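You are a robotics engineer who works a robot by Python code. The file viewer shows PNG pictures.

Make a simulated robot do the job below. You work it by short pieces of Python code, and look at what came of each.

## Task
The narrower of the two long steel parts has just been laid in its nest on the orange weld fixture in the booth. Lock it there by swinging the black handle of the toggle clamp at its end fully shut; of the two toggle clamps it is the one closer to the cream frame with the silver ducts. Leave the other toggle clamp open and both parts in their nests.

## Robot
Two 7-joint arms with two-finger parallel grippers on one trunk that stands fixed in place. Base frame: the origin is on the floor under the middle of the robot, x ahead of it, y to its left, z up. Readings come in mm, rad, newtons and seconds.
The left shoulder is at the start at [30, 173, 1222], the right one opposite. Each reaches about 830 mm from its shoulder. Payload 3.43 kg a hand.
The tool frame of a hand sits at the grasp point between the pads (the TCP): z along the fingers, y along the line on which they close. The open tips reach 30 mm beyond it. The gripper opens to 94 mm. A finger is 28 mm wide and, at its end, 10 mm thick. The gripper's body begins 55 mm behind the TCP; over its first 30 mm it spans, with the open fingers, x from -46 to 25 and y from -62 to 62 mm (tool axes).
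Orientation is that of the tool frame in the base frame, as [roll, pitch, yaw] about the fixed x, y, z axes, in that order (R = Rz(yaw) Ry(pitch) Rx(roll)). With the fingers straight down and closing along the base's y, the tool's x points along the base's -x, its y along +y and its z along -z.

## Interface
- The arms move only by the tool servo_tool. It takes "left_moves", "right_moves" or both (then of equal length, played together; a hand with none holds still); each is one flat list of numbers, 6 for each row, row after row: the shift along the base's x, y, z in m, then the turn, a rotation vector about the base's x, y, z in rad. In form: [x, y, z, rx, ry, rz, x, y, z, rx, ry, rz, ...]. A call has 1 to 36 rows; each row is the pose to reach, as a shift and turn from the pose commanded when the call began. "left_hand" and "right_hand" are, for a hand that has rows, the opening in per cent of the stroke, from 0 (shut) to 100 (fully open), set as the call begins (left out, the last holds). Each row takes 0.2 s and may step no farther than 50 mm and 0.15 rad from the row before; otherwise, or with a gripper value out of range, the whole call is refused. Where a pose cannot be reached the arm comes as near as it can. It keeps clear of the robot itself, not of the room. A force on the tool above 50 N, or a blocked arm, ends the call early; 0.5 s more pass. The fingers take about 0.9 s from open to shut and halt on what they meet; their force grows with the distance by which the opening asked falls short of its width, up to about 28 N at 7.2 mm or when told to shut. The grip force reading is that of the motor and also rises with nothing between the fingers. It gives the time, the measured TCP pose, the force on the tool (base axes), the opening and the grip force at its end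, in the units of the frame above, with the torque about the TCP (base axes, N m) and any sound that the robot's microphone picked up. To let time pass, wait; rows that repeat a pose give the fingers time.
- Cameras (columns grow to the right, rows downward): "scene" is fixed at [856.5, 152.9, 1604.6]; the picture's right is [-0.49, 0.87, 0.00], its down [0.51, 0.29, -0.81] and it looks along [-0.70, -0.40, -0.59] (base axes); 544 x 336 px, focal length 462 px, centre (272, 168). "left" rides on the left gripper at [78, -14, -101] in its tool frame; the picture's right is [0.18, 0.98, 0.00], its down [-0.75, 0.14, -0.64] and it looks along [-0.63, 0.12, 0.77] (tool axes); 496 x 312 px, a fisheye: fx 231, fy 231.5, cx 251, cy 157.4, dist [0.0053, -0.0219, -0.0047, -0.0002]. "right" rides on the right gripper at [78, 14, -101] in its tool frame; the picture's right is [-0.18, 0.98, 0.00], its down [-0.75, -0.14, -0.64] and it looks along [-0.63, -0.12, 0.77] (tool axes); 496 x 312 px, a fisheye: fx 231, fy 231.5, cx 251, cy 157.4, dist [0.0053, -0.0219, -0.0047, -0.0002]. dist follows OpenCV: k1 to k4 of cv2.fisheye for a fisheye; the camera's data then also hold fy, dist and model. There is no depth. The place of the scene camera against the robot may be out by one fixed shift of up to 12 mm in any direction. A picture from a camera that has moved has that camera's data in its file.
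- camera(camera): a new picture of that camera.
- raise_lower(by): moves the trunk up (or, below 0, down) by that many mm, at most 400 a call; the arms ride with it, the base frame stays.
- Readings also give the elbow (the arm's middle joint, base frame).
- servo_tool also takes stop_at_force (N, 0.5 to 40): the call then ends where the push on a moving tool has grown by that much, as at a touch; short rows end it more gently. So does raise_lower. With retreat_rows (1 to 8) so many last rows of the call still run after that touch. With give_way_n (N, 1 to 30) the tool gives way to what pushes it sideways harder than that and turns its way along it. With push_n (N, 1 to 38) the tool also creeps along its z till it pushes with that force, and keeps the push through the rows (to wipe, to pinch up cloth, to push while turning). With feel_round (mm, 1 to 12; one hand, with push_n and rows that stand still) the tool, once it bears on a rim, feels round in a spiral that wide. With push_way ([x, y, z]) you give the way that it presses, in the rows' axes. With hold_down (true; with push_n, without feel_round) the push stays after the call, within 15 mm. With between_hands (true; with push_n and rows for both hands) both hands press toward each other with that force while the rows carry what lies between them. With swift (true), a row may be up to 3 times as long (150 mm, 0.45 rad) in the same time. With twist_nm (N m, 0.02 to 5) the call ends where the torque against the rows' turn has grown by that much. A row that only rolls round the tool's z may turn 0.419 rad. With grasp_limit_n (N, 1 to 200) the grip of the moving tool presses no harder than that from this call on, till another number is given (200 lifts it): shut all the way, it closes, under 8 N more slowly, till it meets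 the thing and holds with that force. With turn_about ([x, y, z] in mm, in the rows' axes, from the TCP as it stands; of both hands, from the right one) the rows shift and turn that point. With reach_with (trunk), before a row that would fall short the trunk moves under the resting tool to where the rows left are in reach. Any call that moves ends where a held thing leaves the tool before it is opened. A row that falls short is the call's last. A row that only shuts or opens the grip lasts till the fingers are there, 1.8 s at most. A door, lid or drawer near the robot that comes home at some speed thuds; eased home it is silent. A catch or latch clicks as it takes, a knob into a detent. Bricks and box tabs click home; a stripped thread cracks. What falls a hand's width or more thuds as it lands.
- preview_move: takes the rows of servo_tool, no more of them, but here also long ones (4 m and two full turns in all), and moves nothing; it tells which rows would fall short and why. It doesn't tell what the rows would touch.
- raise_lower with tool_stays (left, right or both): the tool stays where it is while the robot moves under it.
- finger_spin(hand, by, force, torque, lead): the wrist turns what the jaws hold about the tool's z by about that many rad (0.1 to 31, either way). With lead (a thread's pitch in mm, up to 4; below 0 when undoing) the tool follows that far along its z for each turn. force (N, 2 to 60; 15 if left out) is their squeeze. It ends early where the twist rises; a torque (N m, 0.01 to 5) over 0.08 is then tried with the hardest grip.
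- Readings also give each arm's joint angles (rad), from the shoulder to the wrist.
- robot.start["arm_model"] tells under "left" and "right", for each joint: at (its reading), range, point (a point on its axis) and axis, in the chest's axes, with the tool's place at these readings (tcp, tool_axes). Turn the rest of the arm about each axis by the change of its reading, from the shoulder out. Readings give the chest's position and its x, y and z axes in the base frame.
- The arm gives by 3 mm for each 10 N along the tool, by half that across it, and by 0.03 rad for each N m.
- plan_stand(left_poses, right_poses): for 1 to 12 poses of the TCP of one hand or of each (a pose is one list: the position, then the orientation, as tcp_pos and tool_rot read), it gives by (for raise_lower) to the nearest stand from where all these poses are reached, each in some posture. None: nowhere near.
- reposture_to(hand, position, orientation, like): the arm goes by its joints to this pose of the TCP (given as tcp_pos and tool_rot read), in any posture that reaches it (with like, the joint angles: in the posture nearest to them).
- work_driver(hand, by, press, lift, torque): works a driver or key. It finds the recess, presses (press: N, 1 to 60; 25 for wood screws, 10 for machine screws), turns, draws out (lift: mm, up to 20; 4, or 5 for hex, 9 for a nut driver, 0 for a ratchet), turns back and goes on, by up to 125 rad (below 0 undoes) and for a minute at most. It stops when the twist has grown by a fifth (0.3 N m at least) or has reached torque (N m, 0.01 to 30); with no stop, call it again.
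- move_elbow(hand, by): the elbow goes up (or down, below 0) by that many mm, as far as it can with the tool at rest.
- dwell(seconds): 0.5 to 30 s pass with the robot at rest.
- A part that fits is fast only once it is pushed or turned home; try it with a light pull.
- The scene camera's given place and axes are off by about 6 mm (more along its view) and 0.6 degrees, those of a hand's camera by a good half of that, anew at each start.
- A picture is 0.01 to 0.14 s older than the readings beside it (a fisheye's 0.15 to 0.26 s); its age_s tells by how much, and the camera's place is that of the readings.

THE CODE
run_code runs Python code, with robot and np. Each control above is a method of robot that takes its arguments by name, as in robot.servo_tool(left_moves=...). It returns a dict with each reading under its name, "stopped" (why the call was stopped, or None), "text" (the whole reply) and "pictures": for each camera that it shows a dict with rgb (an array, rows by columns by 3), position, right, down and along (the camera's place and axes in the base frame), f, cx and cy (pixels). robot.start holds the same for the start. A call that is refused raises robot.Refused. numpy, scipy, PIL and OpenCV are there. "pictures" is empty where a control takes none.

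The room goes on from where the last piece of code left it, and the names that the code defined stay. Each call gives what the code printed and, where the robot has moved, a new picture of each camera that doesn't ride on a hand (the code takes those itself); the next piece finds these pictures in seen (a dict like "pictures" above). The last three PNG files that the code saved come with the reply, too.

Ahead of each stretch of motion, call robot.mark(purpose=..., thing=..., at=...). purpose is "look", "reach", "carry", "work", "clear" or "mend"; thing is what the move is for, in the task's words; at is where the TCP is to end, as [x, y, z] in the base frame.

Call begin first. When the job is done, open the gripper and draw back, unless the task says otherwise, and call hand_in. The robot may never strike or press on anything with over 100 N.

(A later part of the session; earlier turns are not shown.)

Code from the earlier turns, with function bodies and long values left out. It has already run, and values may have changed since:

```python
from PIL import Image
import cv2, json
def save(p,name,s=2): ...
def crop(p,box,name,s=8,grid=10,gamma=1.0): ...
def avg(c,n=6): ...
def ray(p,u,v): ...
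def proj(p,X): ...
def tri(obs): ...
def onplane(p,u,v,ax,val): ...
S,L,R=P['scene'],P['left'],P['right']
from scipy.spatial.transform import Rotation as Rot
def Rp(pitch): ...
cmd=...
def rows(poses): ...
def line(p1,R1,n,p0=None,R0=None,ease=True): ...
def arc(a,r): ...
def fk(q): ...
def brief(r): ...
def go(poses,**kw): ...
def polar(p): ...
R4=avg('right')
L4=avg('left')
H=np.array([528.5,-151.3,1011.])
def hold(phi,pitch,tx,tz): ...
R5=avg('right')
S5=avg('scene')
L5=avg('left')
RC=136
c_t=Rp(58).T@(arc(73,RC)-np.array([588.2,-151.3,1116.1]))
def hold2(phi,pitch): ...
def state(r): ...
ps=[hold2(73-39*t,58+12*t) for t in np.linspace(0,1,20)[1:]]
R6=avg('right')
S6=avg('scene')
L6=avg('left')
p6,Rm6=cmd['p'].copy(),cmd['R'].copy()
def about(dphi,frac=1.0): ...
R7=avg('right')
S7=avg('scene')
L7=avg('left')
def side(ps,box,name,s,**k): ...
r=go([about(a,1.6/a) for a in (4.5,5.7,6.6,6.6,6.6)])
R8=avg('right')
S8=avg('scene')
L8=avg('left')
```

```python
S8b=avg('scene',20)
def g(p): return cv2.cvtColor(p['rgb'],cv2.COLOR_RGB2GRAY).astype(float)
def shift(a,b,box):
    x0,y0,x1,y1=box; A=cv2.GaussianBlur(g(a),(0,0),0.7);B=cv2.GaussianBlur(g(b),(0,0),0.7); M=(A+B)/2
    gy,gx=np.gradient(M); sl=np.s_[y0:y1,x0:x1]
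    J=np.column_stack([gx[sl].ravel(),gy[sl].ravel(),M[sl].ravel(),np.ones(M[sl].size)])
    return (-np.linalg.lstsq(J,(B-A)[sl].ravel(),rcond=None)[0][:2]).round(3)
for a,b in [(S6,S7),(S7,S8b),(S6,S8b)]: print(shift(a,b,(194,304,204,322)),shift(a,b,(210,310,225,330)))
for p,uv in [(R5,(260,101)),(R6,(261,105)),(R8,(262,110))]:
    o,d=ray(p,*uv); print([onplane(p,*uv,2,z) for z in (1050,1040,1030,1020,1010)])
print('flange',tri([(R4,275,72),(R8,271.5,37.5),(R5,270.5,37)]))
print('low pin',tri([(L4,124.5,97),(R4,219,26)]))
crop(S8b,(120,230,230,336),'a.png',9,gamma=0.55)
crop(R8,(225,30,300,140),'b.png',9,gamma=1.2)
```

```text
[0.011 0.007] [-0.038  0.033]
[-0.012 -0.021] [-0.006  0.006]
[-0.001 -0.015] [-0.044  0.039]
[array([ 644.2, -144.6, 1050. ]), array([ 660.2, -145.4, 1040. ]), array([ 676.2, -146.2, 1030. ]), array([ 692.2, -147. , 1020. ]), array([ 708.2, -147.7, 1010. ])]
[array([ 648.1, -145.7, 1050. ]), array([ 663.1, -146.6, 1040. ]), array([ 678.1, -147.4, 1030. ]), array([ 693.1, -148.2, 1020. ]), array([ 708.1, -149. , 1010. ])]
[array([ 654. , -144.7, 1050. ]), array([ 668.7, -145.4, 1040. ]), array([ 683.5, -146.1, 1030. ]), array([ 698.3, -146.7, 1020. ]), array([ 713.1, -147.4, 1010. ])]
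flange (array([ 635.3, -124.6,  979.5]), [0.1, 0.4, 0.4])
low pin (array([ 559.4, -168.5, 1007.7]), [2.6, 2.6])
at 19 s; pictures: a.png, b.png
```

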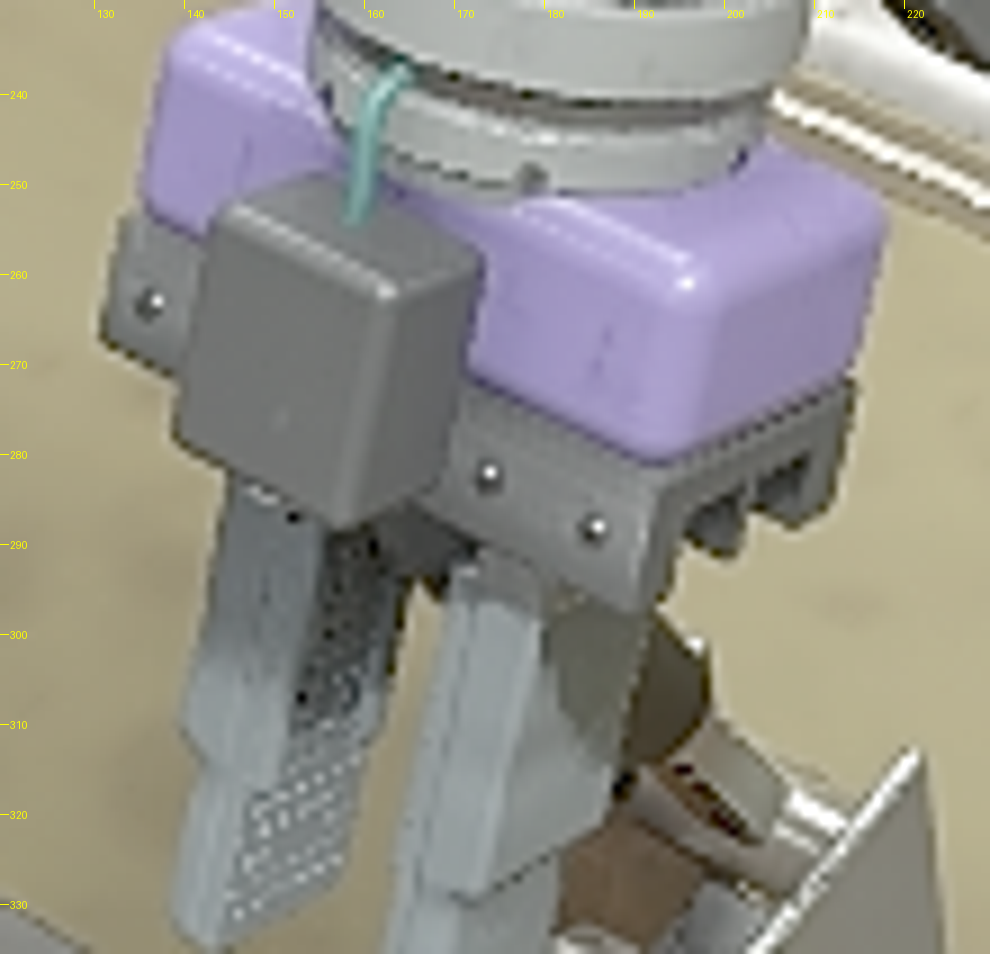

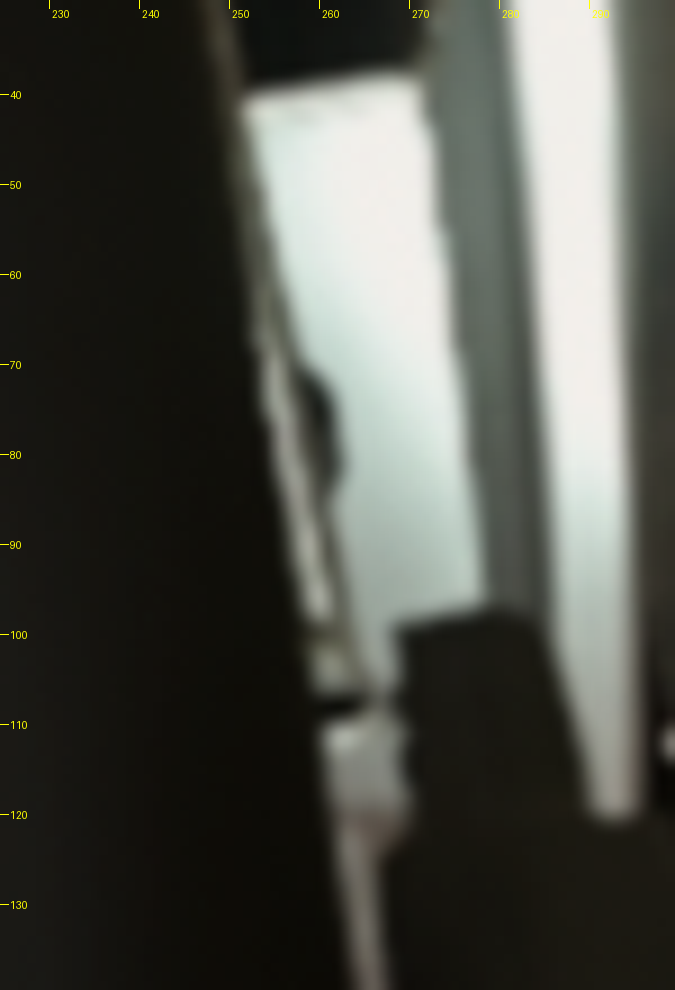

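```python
dirv=np.array([np.cos(np.radians(45)),0,-np.sin(np.radians(45))])
p8=cmd['p'].copy(); Rm8=cmd['R'].copy()
robot.mark(purpose='work',thing='black handle of the toggle clamp closer to the cream frame',at=[float(v) for v in np.array(r['right_tcp_pos'])+4*dirv])
r=go([(p8+dirv*1.4*i,Rm8) for i in range(1,14)],stop_at_force=19); state(r)
R9=avg('right'); S9=avg('scene',12); L9=avg('left')
print(shift(S8b,S9,(194,304,204,322)))
side([L6,L8,L9],(100,72,145,135),'a.png',11,grid=5)
side([S8b,S9],(140,260,225,336),'b.png',9,grid=5,gamma=0.6)
side([R8,R9],(170,0,310,215),'c.png',4,gamma=0.6)
```

```text
clock: 21.9
right_tcp_pos: [611.1, -150.7, 1104.6]
right_tool_rot: [3.14, 0.495, -3.14]
right_force: [-16.3, -0.1, 4.5]
right_torque: [0.05, -0.64, -0.01]
right_width: 26.0
right_grasp_force: 26.9
right_joint angles: [0.045, 0.733, 0.194, 1.555, -0.974, 0.572, 0.742]
stopped in row 11 (right hand): the force on the tool changed by as much as was asked; the commanded pose now lies on the row's line, as far along as the tool got
stopped: stopped in row 11 (right hand): the force on the tool changed by as much as was asked; the commanded pose now lies on the row's line, as far along as the tool got
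grip point angle, radius [ 61.8 135.9] moment about hinge [ 0.06 -2.54 -0.01]
[-0.014  0.008]
at 22 s; pictures: scene, a.png, b.png, c.png
```

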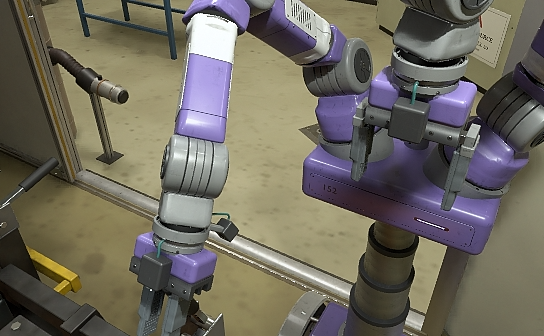

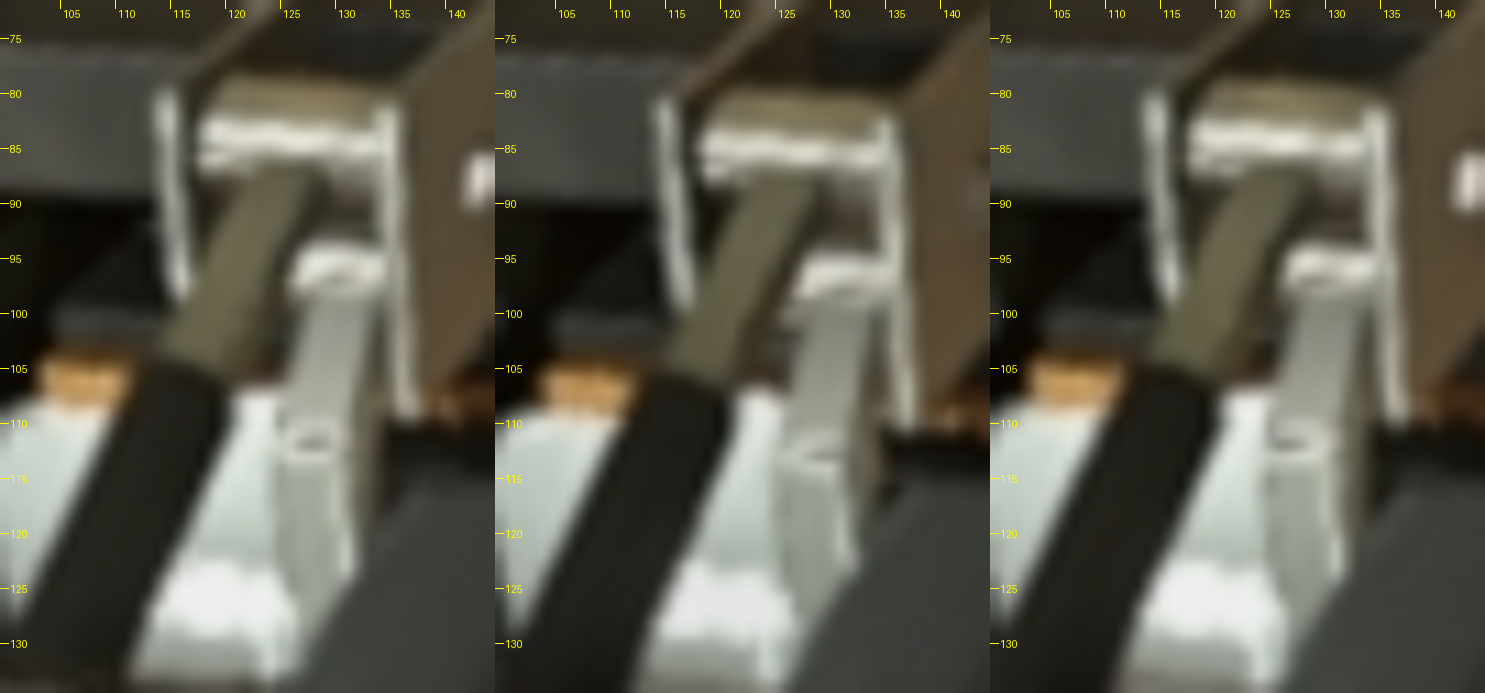

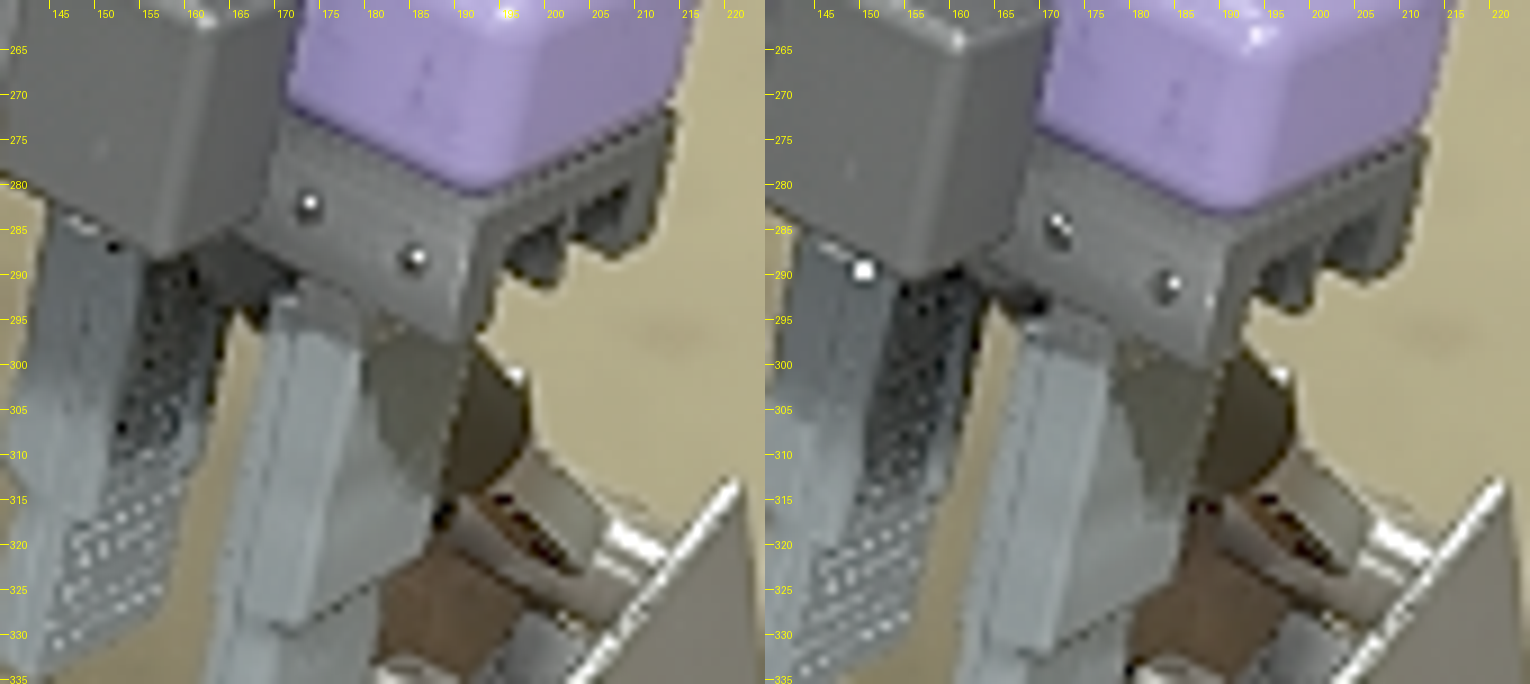

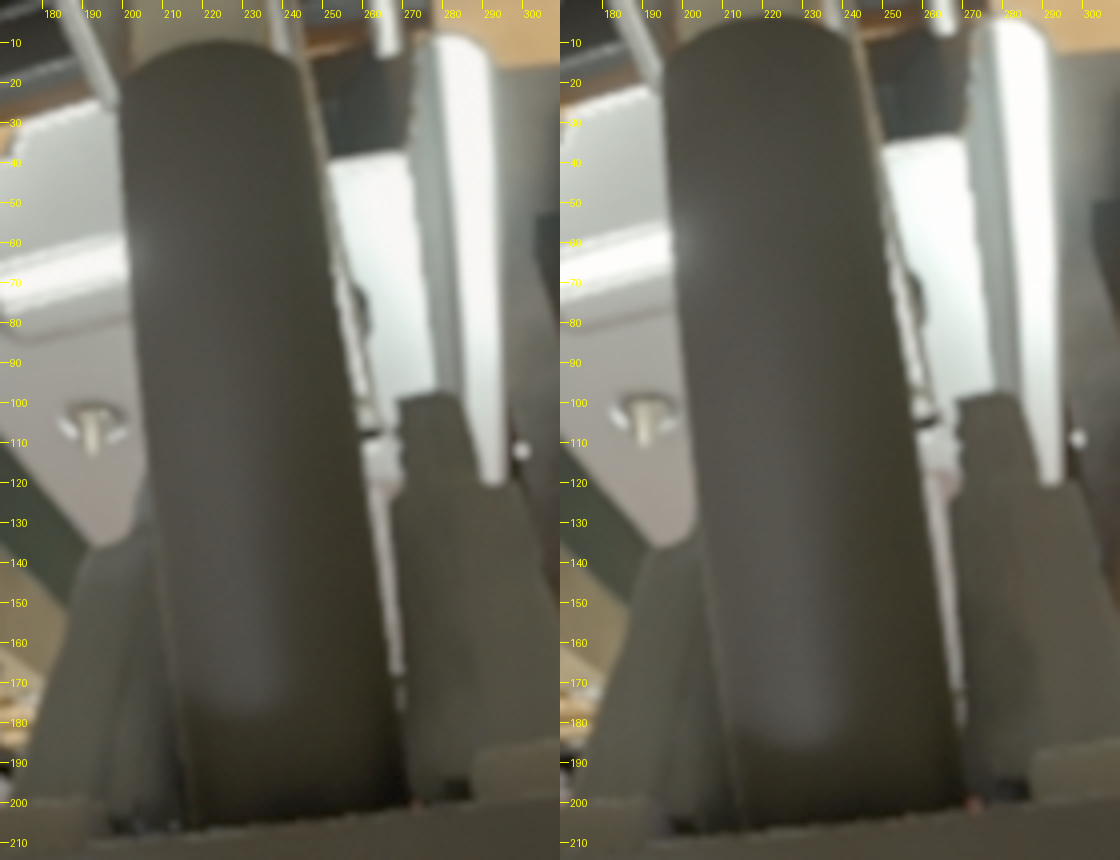

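```python
p9=cmd['p'].copy(); Rm9=cmd['R'].copy(); end=np.array([490,-175,1275.])
robot.mark(purpose='clear',thing='black handle of the toggle clamp closer to the cream frame',at=[float(v) for v in end])
c1=p9-120*Rm9[:,2]
ps=[]
for t in np.linspace(0,1,10)[1:]:
    s=t*t*(3-2*t); p=(1-s)**2*p9+2*s*(1-s)*c1+s*s*end; p[1]=p9[1]+(end[1]-p9[1])*s**3; ps.append((p,Rm9))
print(robot.preview_move(right_moves=rows(ps))['text'])
r=go([(p9,Rm9)],right_hand=100)
if r['right_width']>60: r=go(ps)
R10=avg('right'); S10=avg('scene',12); L10=avg('left')
print(shift(S9,S10,(195,306,204,322)))
save(R10,'a.png',3); side([S9,S10],(140,260,225,336),'b.png',9,grid=5,gamma=0.6); side([L,L10],(0,0,200,270),'c.png',4,grid=0)
```

```text
every row is in reach
clock: 24.5
right_tcp_pos: [611.5, -151.0, 1106.4]
right_tool_rot: [3.137, 0.508, -3.139]
right_force: [-1.6, -1.6, 2.8]
right_mean force: [-1.42, -0.59, 1.59]
right_torque: [0.04, 0.03, 0.05]
right_width: 94.0
right_grasp_force: 0.0
right_joint angles: [0.038, 0.717, 0.183, 1.58, -0.986, 0.552, 0.763]
stopped: None
clock: 26.7
right_tcp_pos: [494.8, -174.7, 1270.0]
right_tool_rot: [3.137, 0.477, 3.139]
right_force: [-0.5, 0.0, 0.0]
right_torque: [-0.01, 0.03, 0.01]
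right_width: 94.0
right_grasp_force: 0.1
right_joint angles: [0.086, 0.192, 0.332, 1.822, -0.667, 0.826, 0.531]
stopped: None
[-0.107 -0.069]
at 27 s; pictures: scene, a.png, b.png, c.png
```

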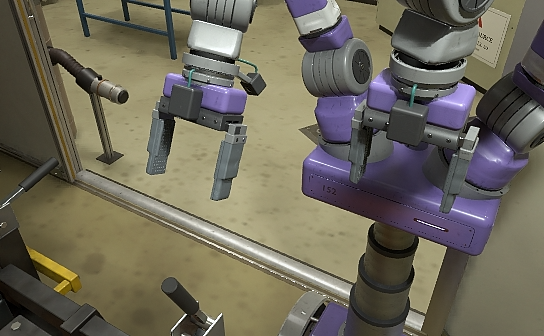

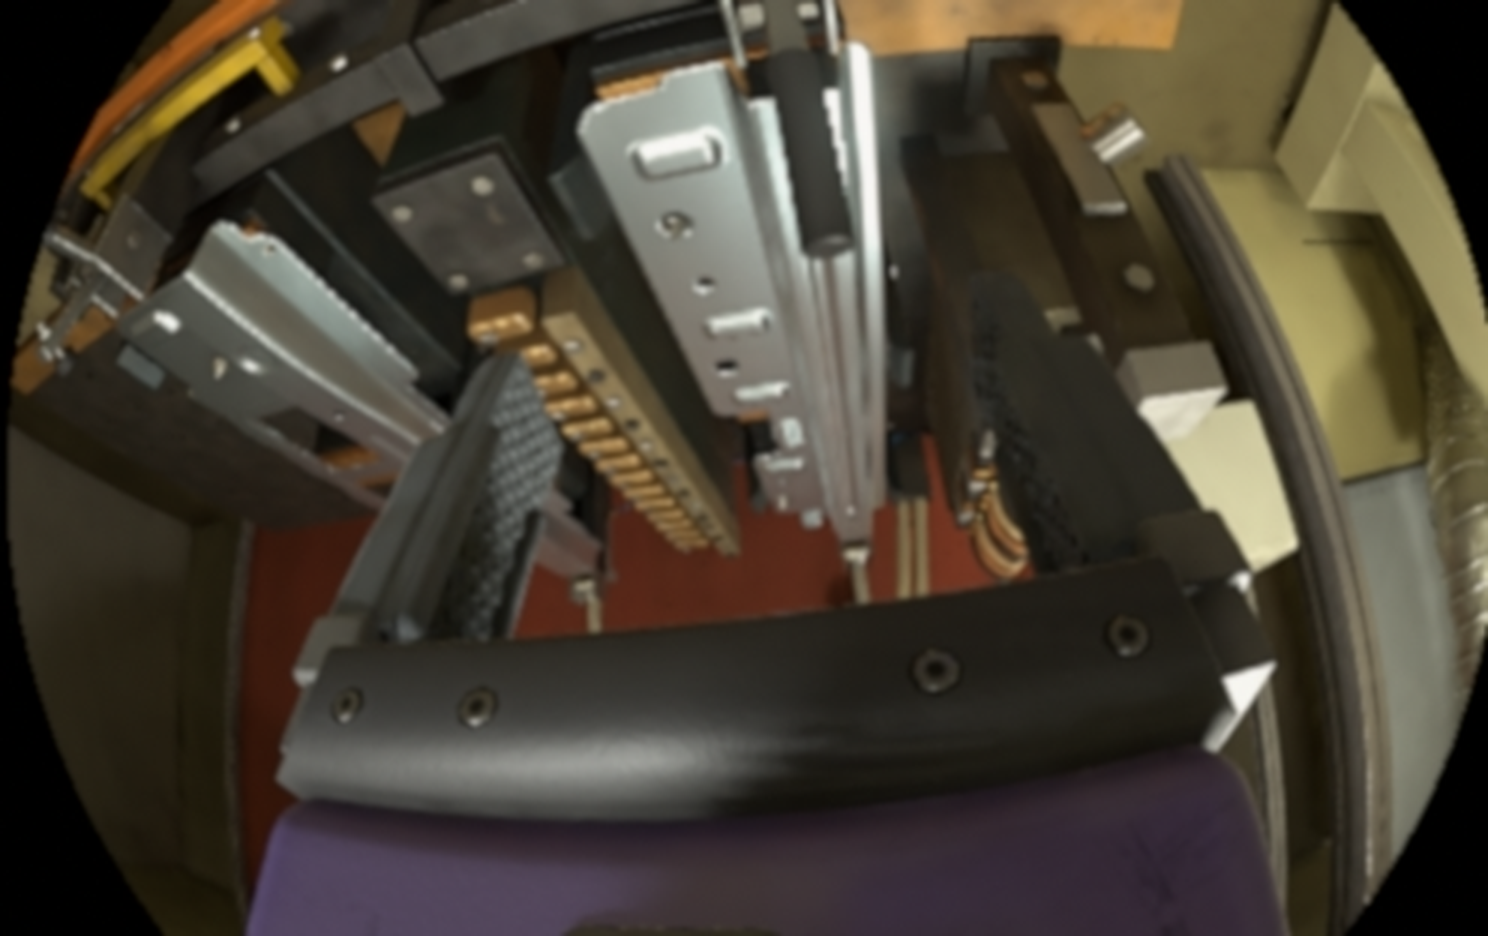

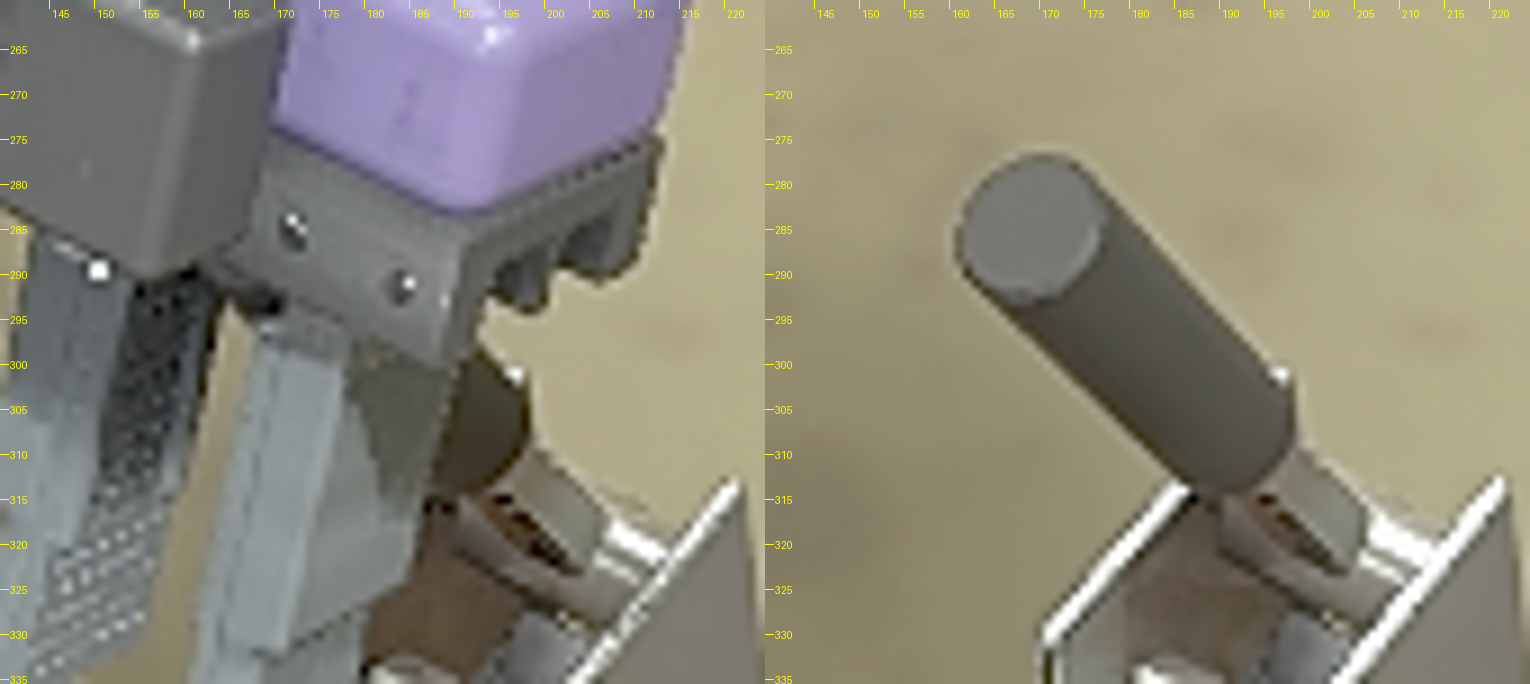

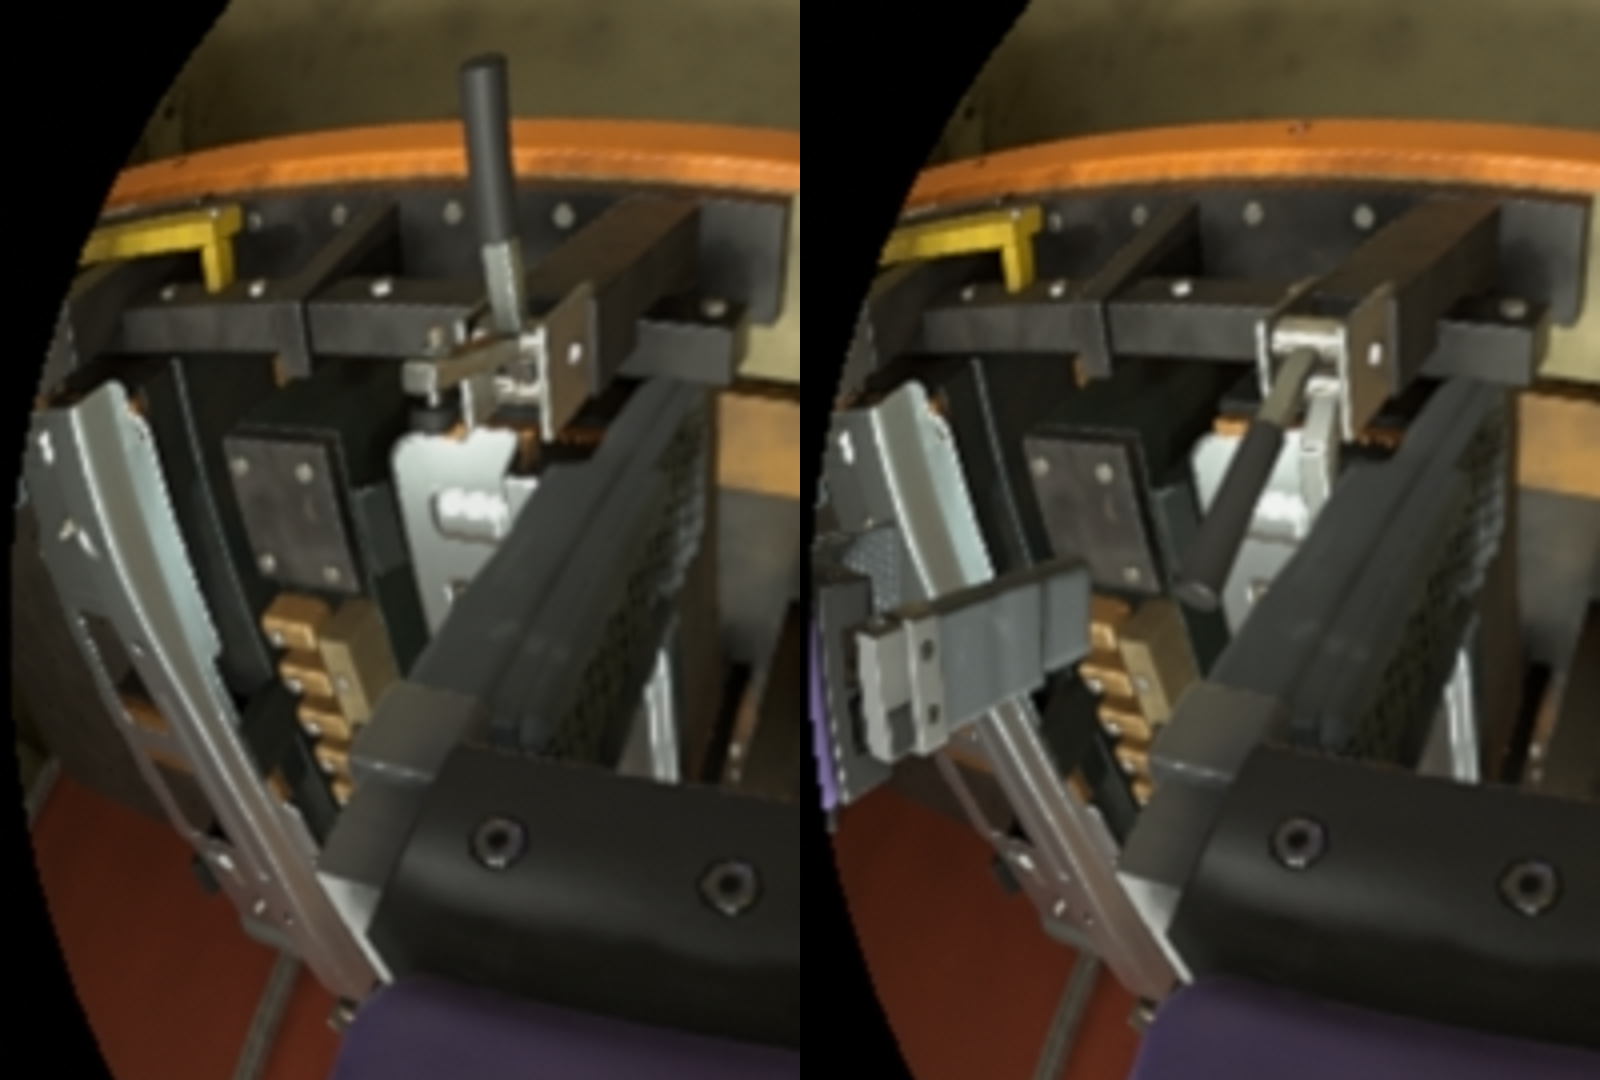

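Request:
hand_in()

```text
Handed in.
```

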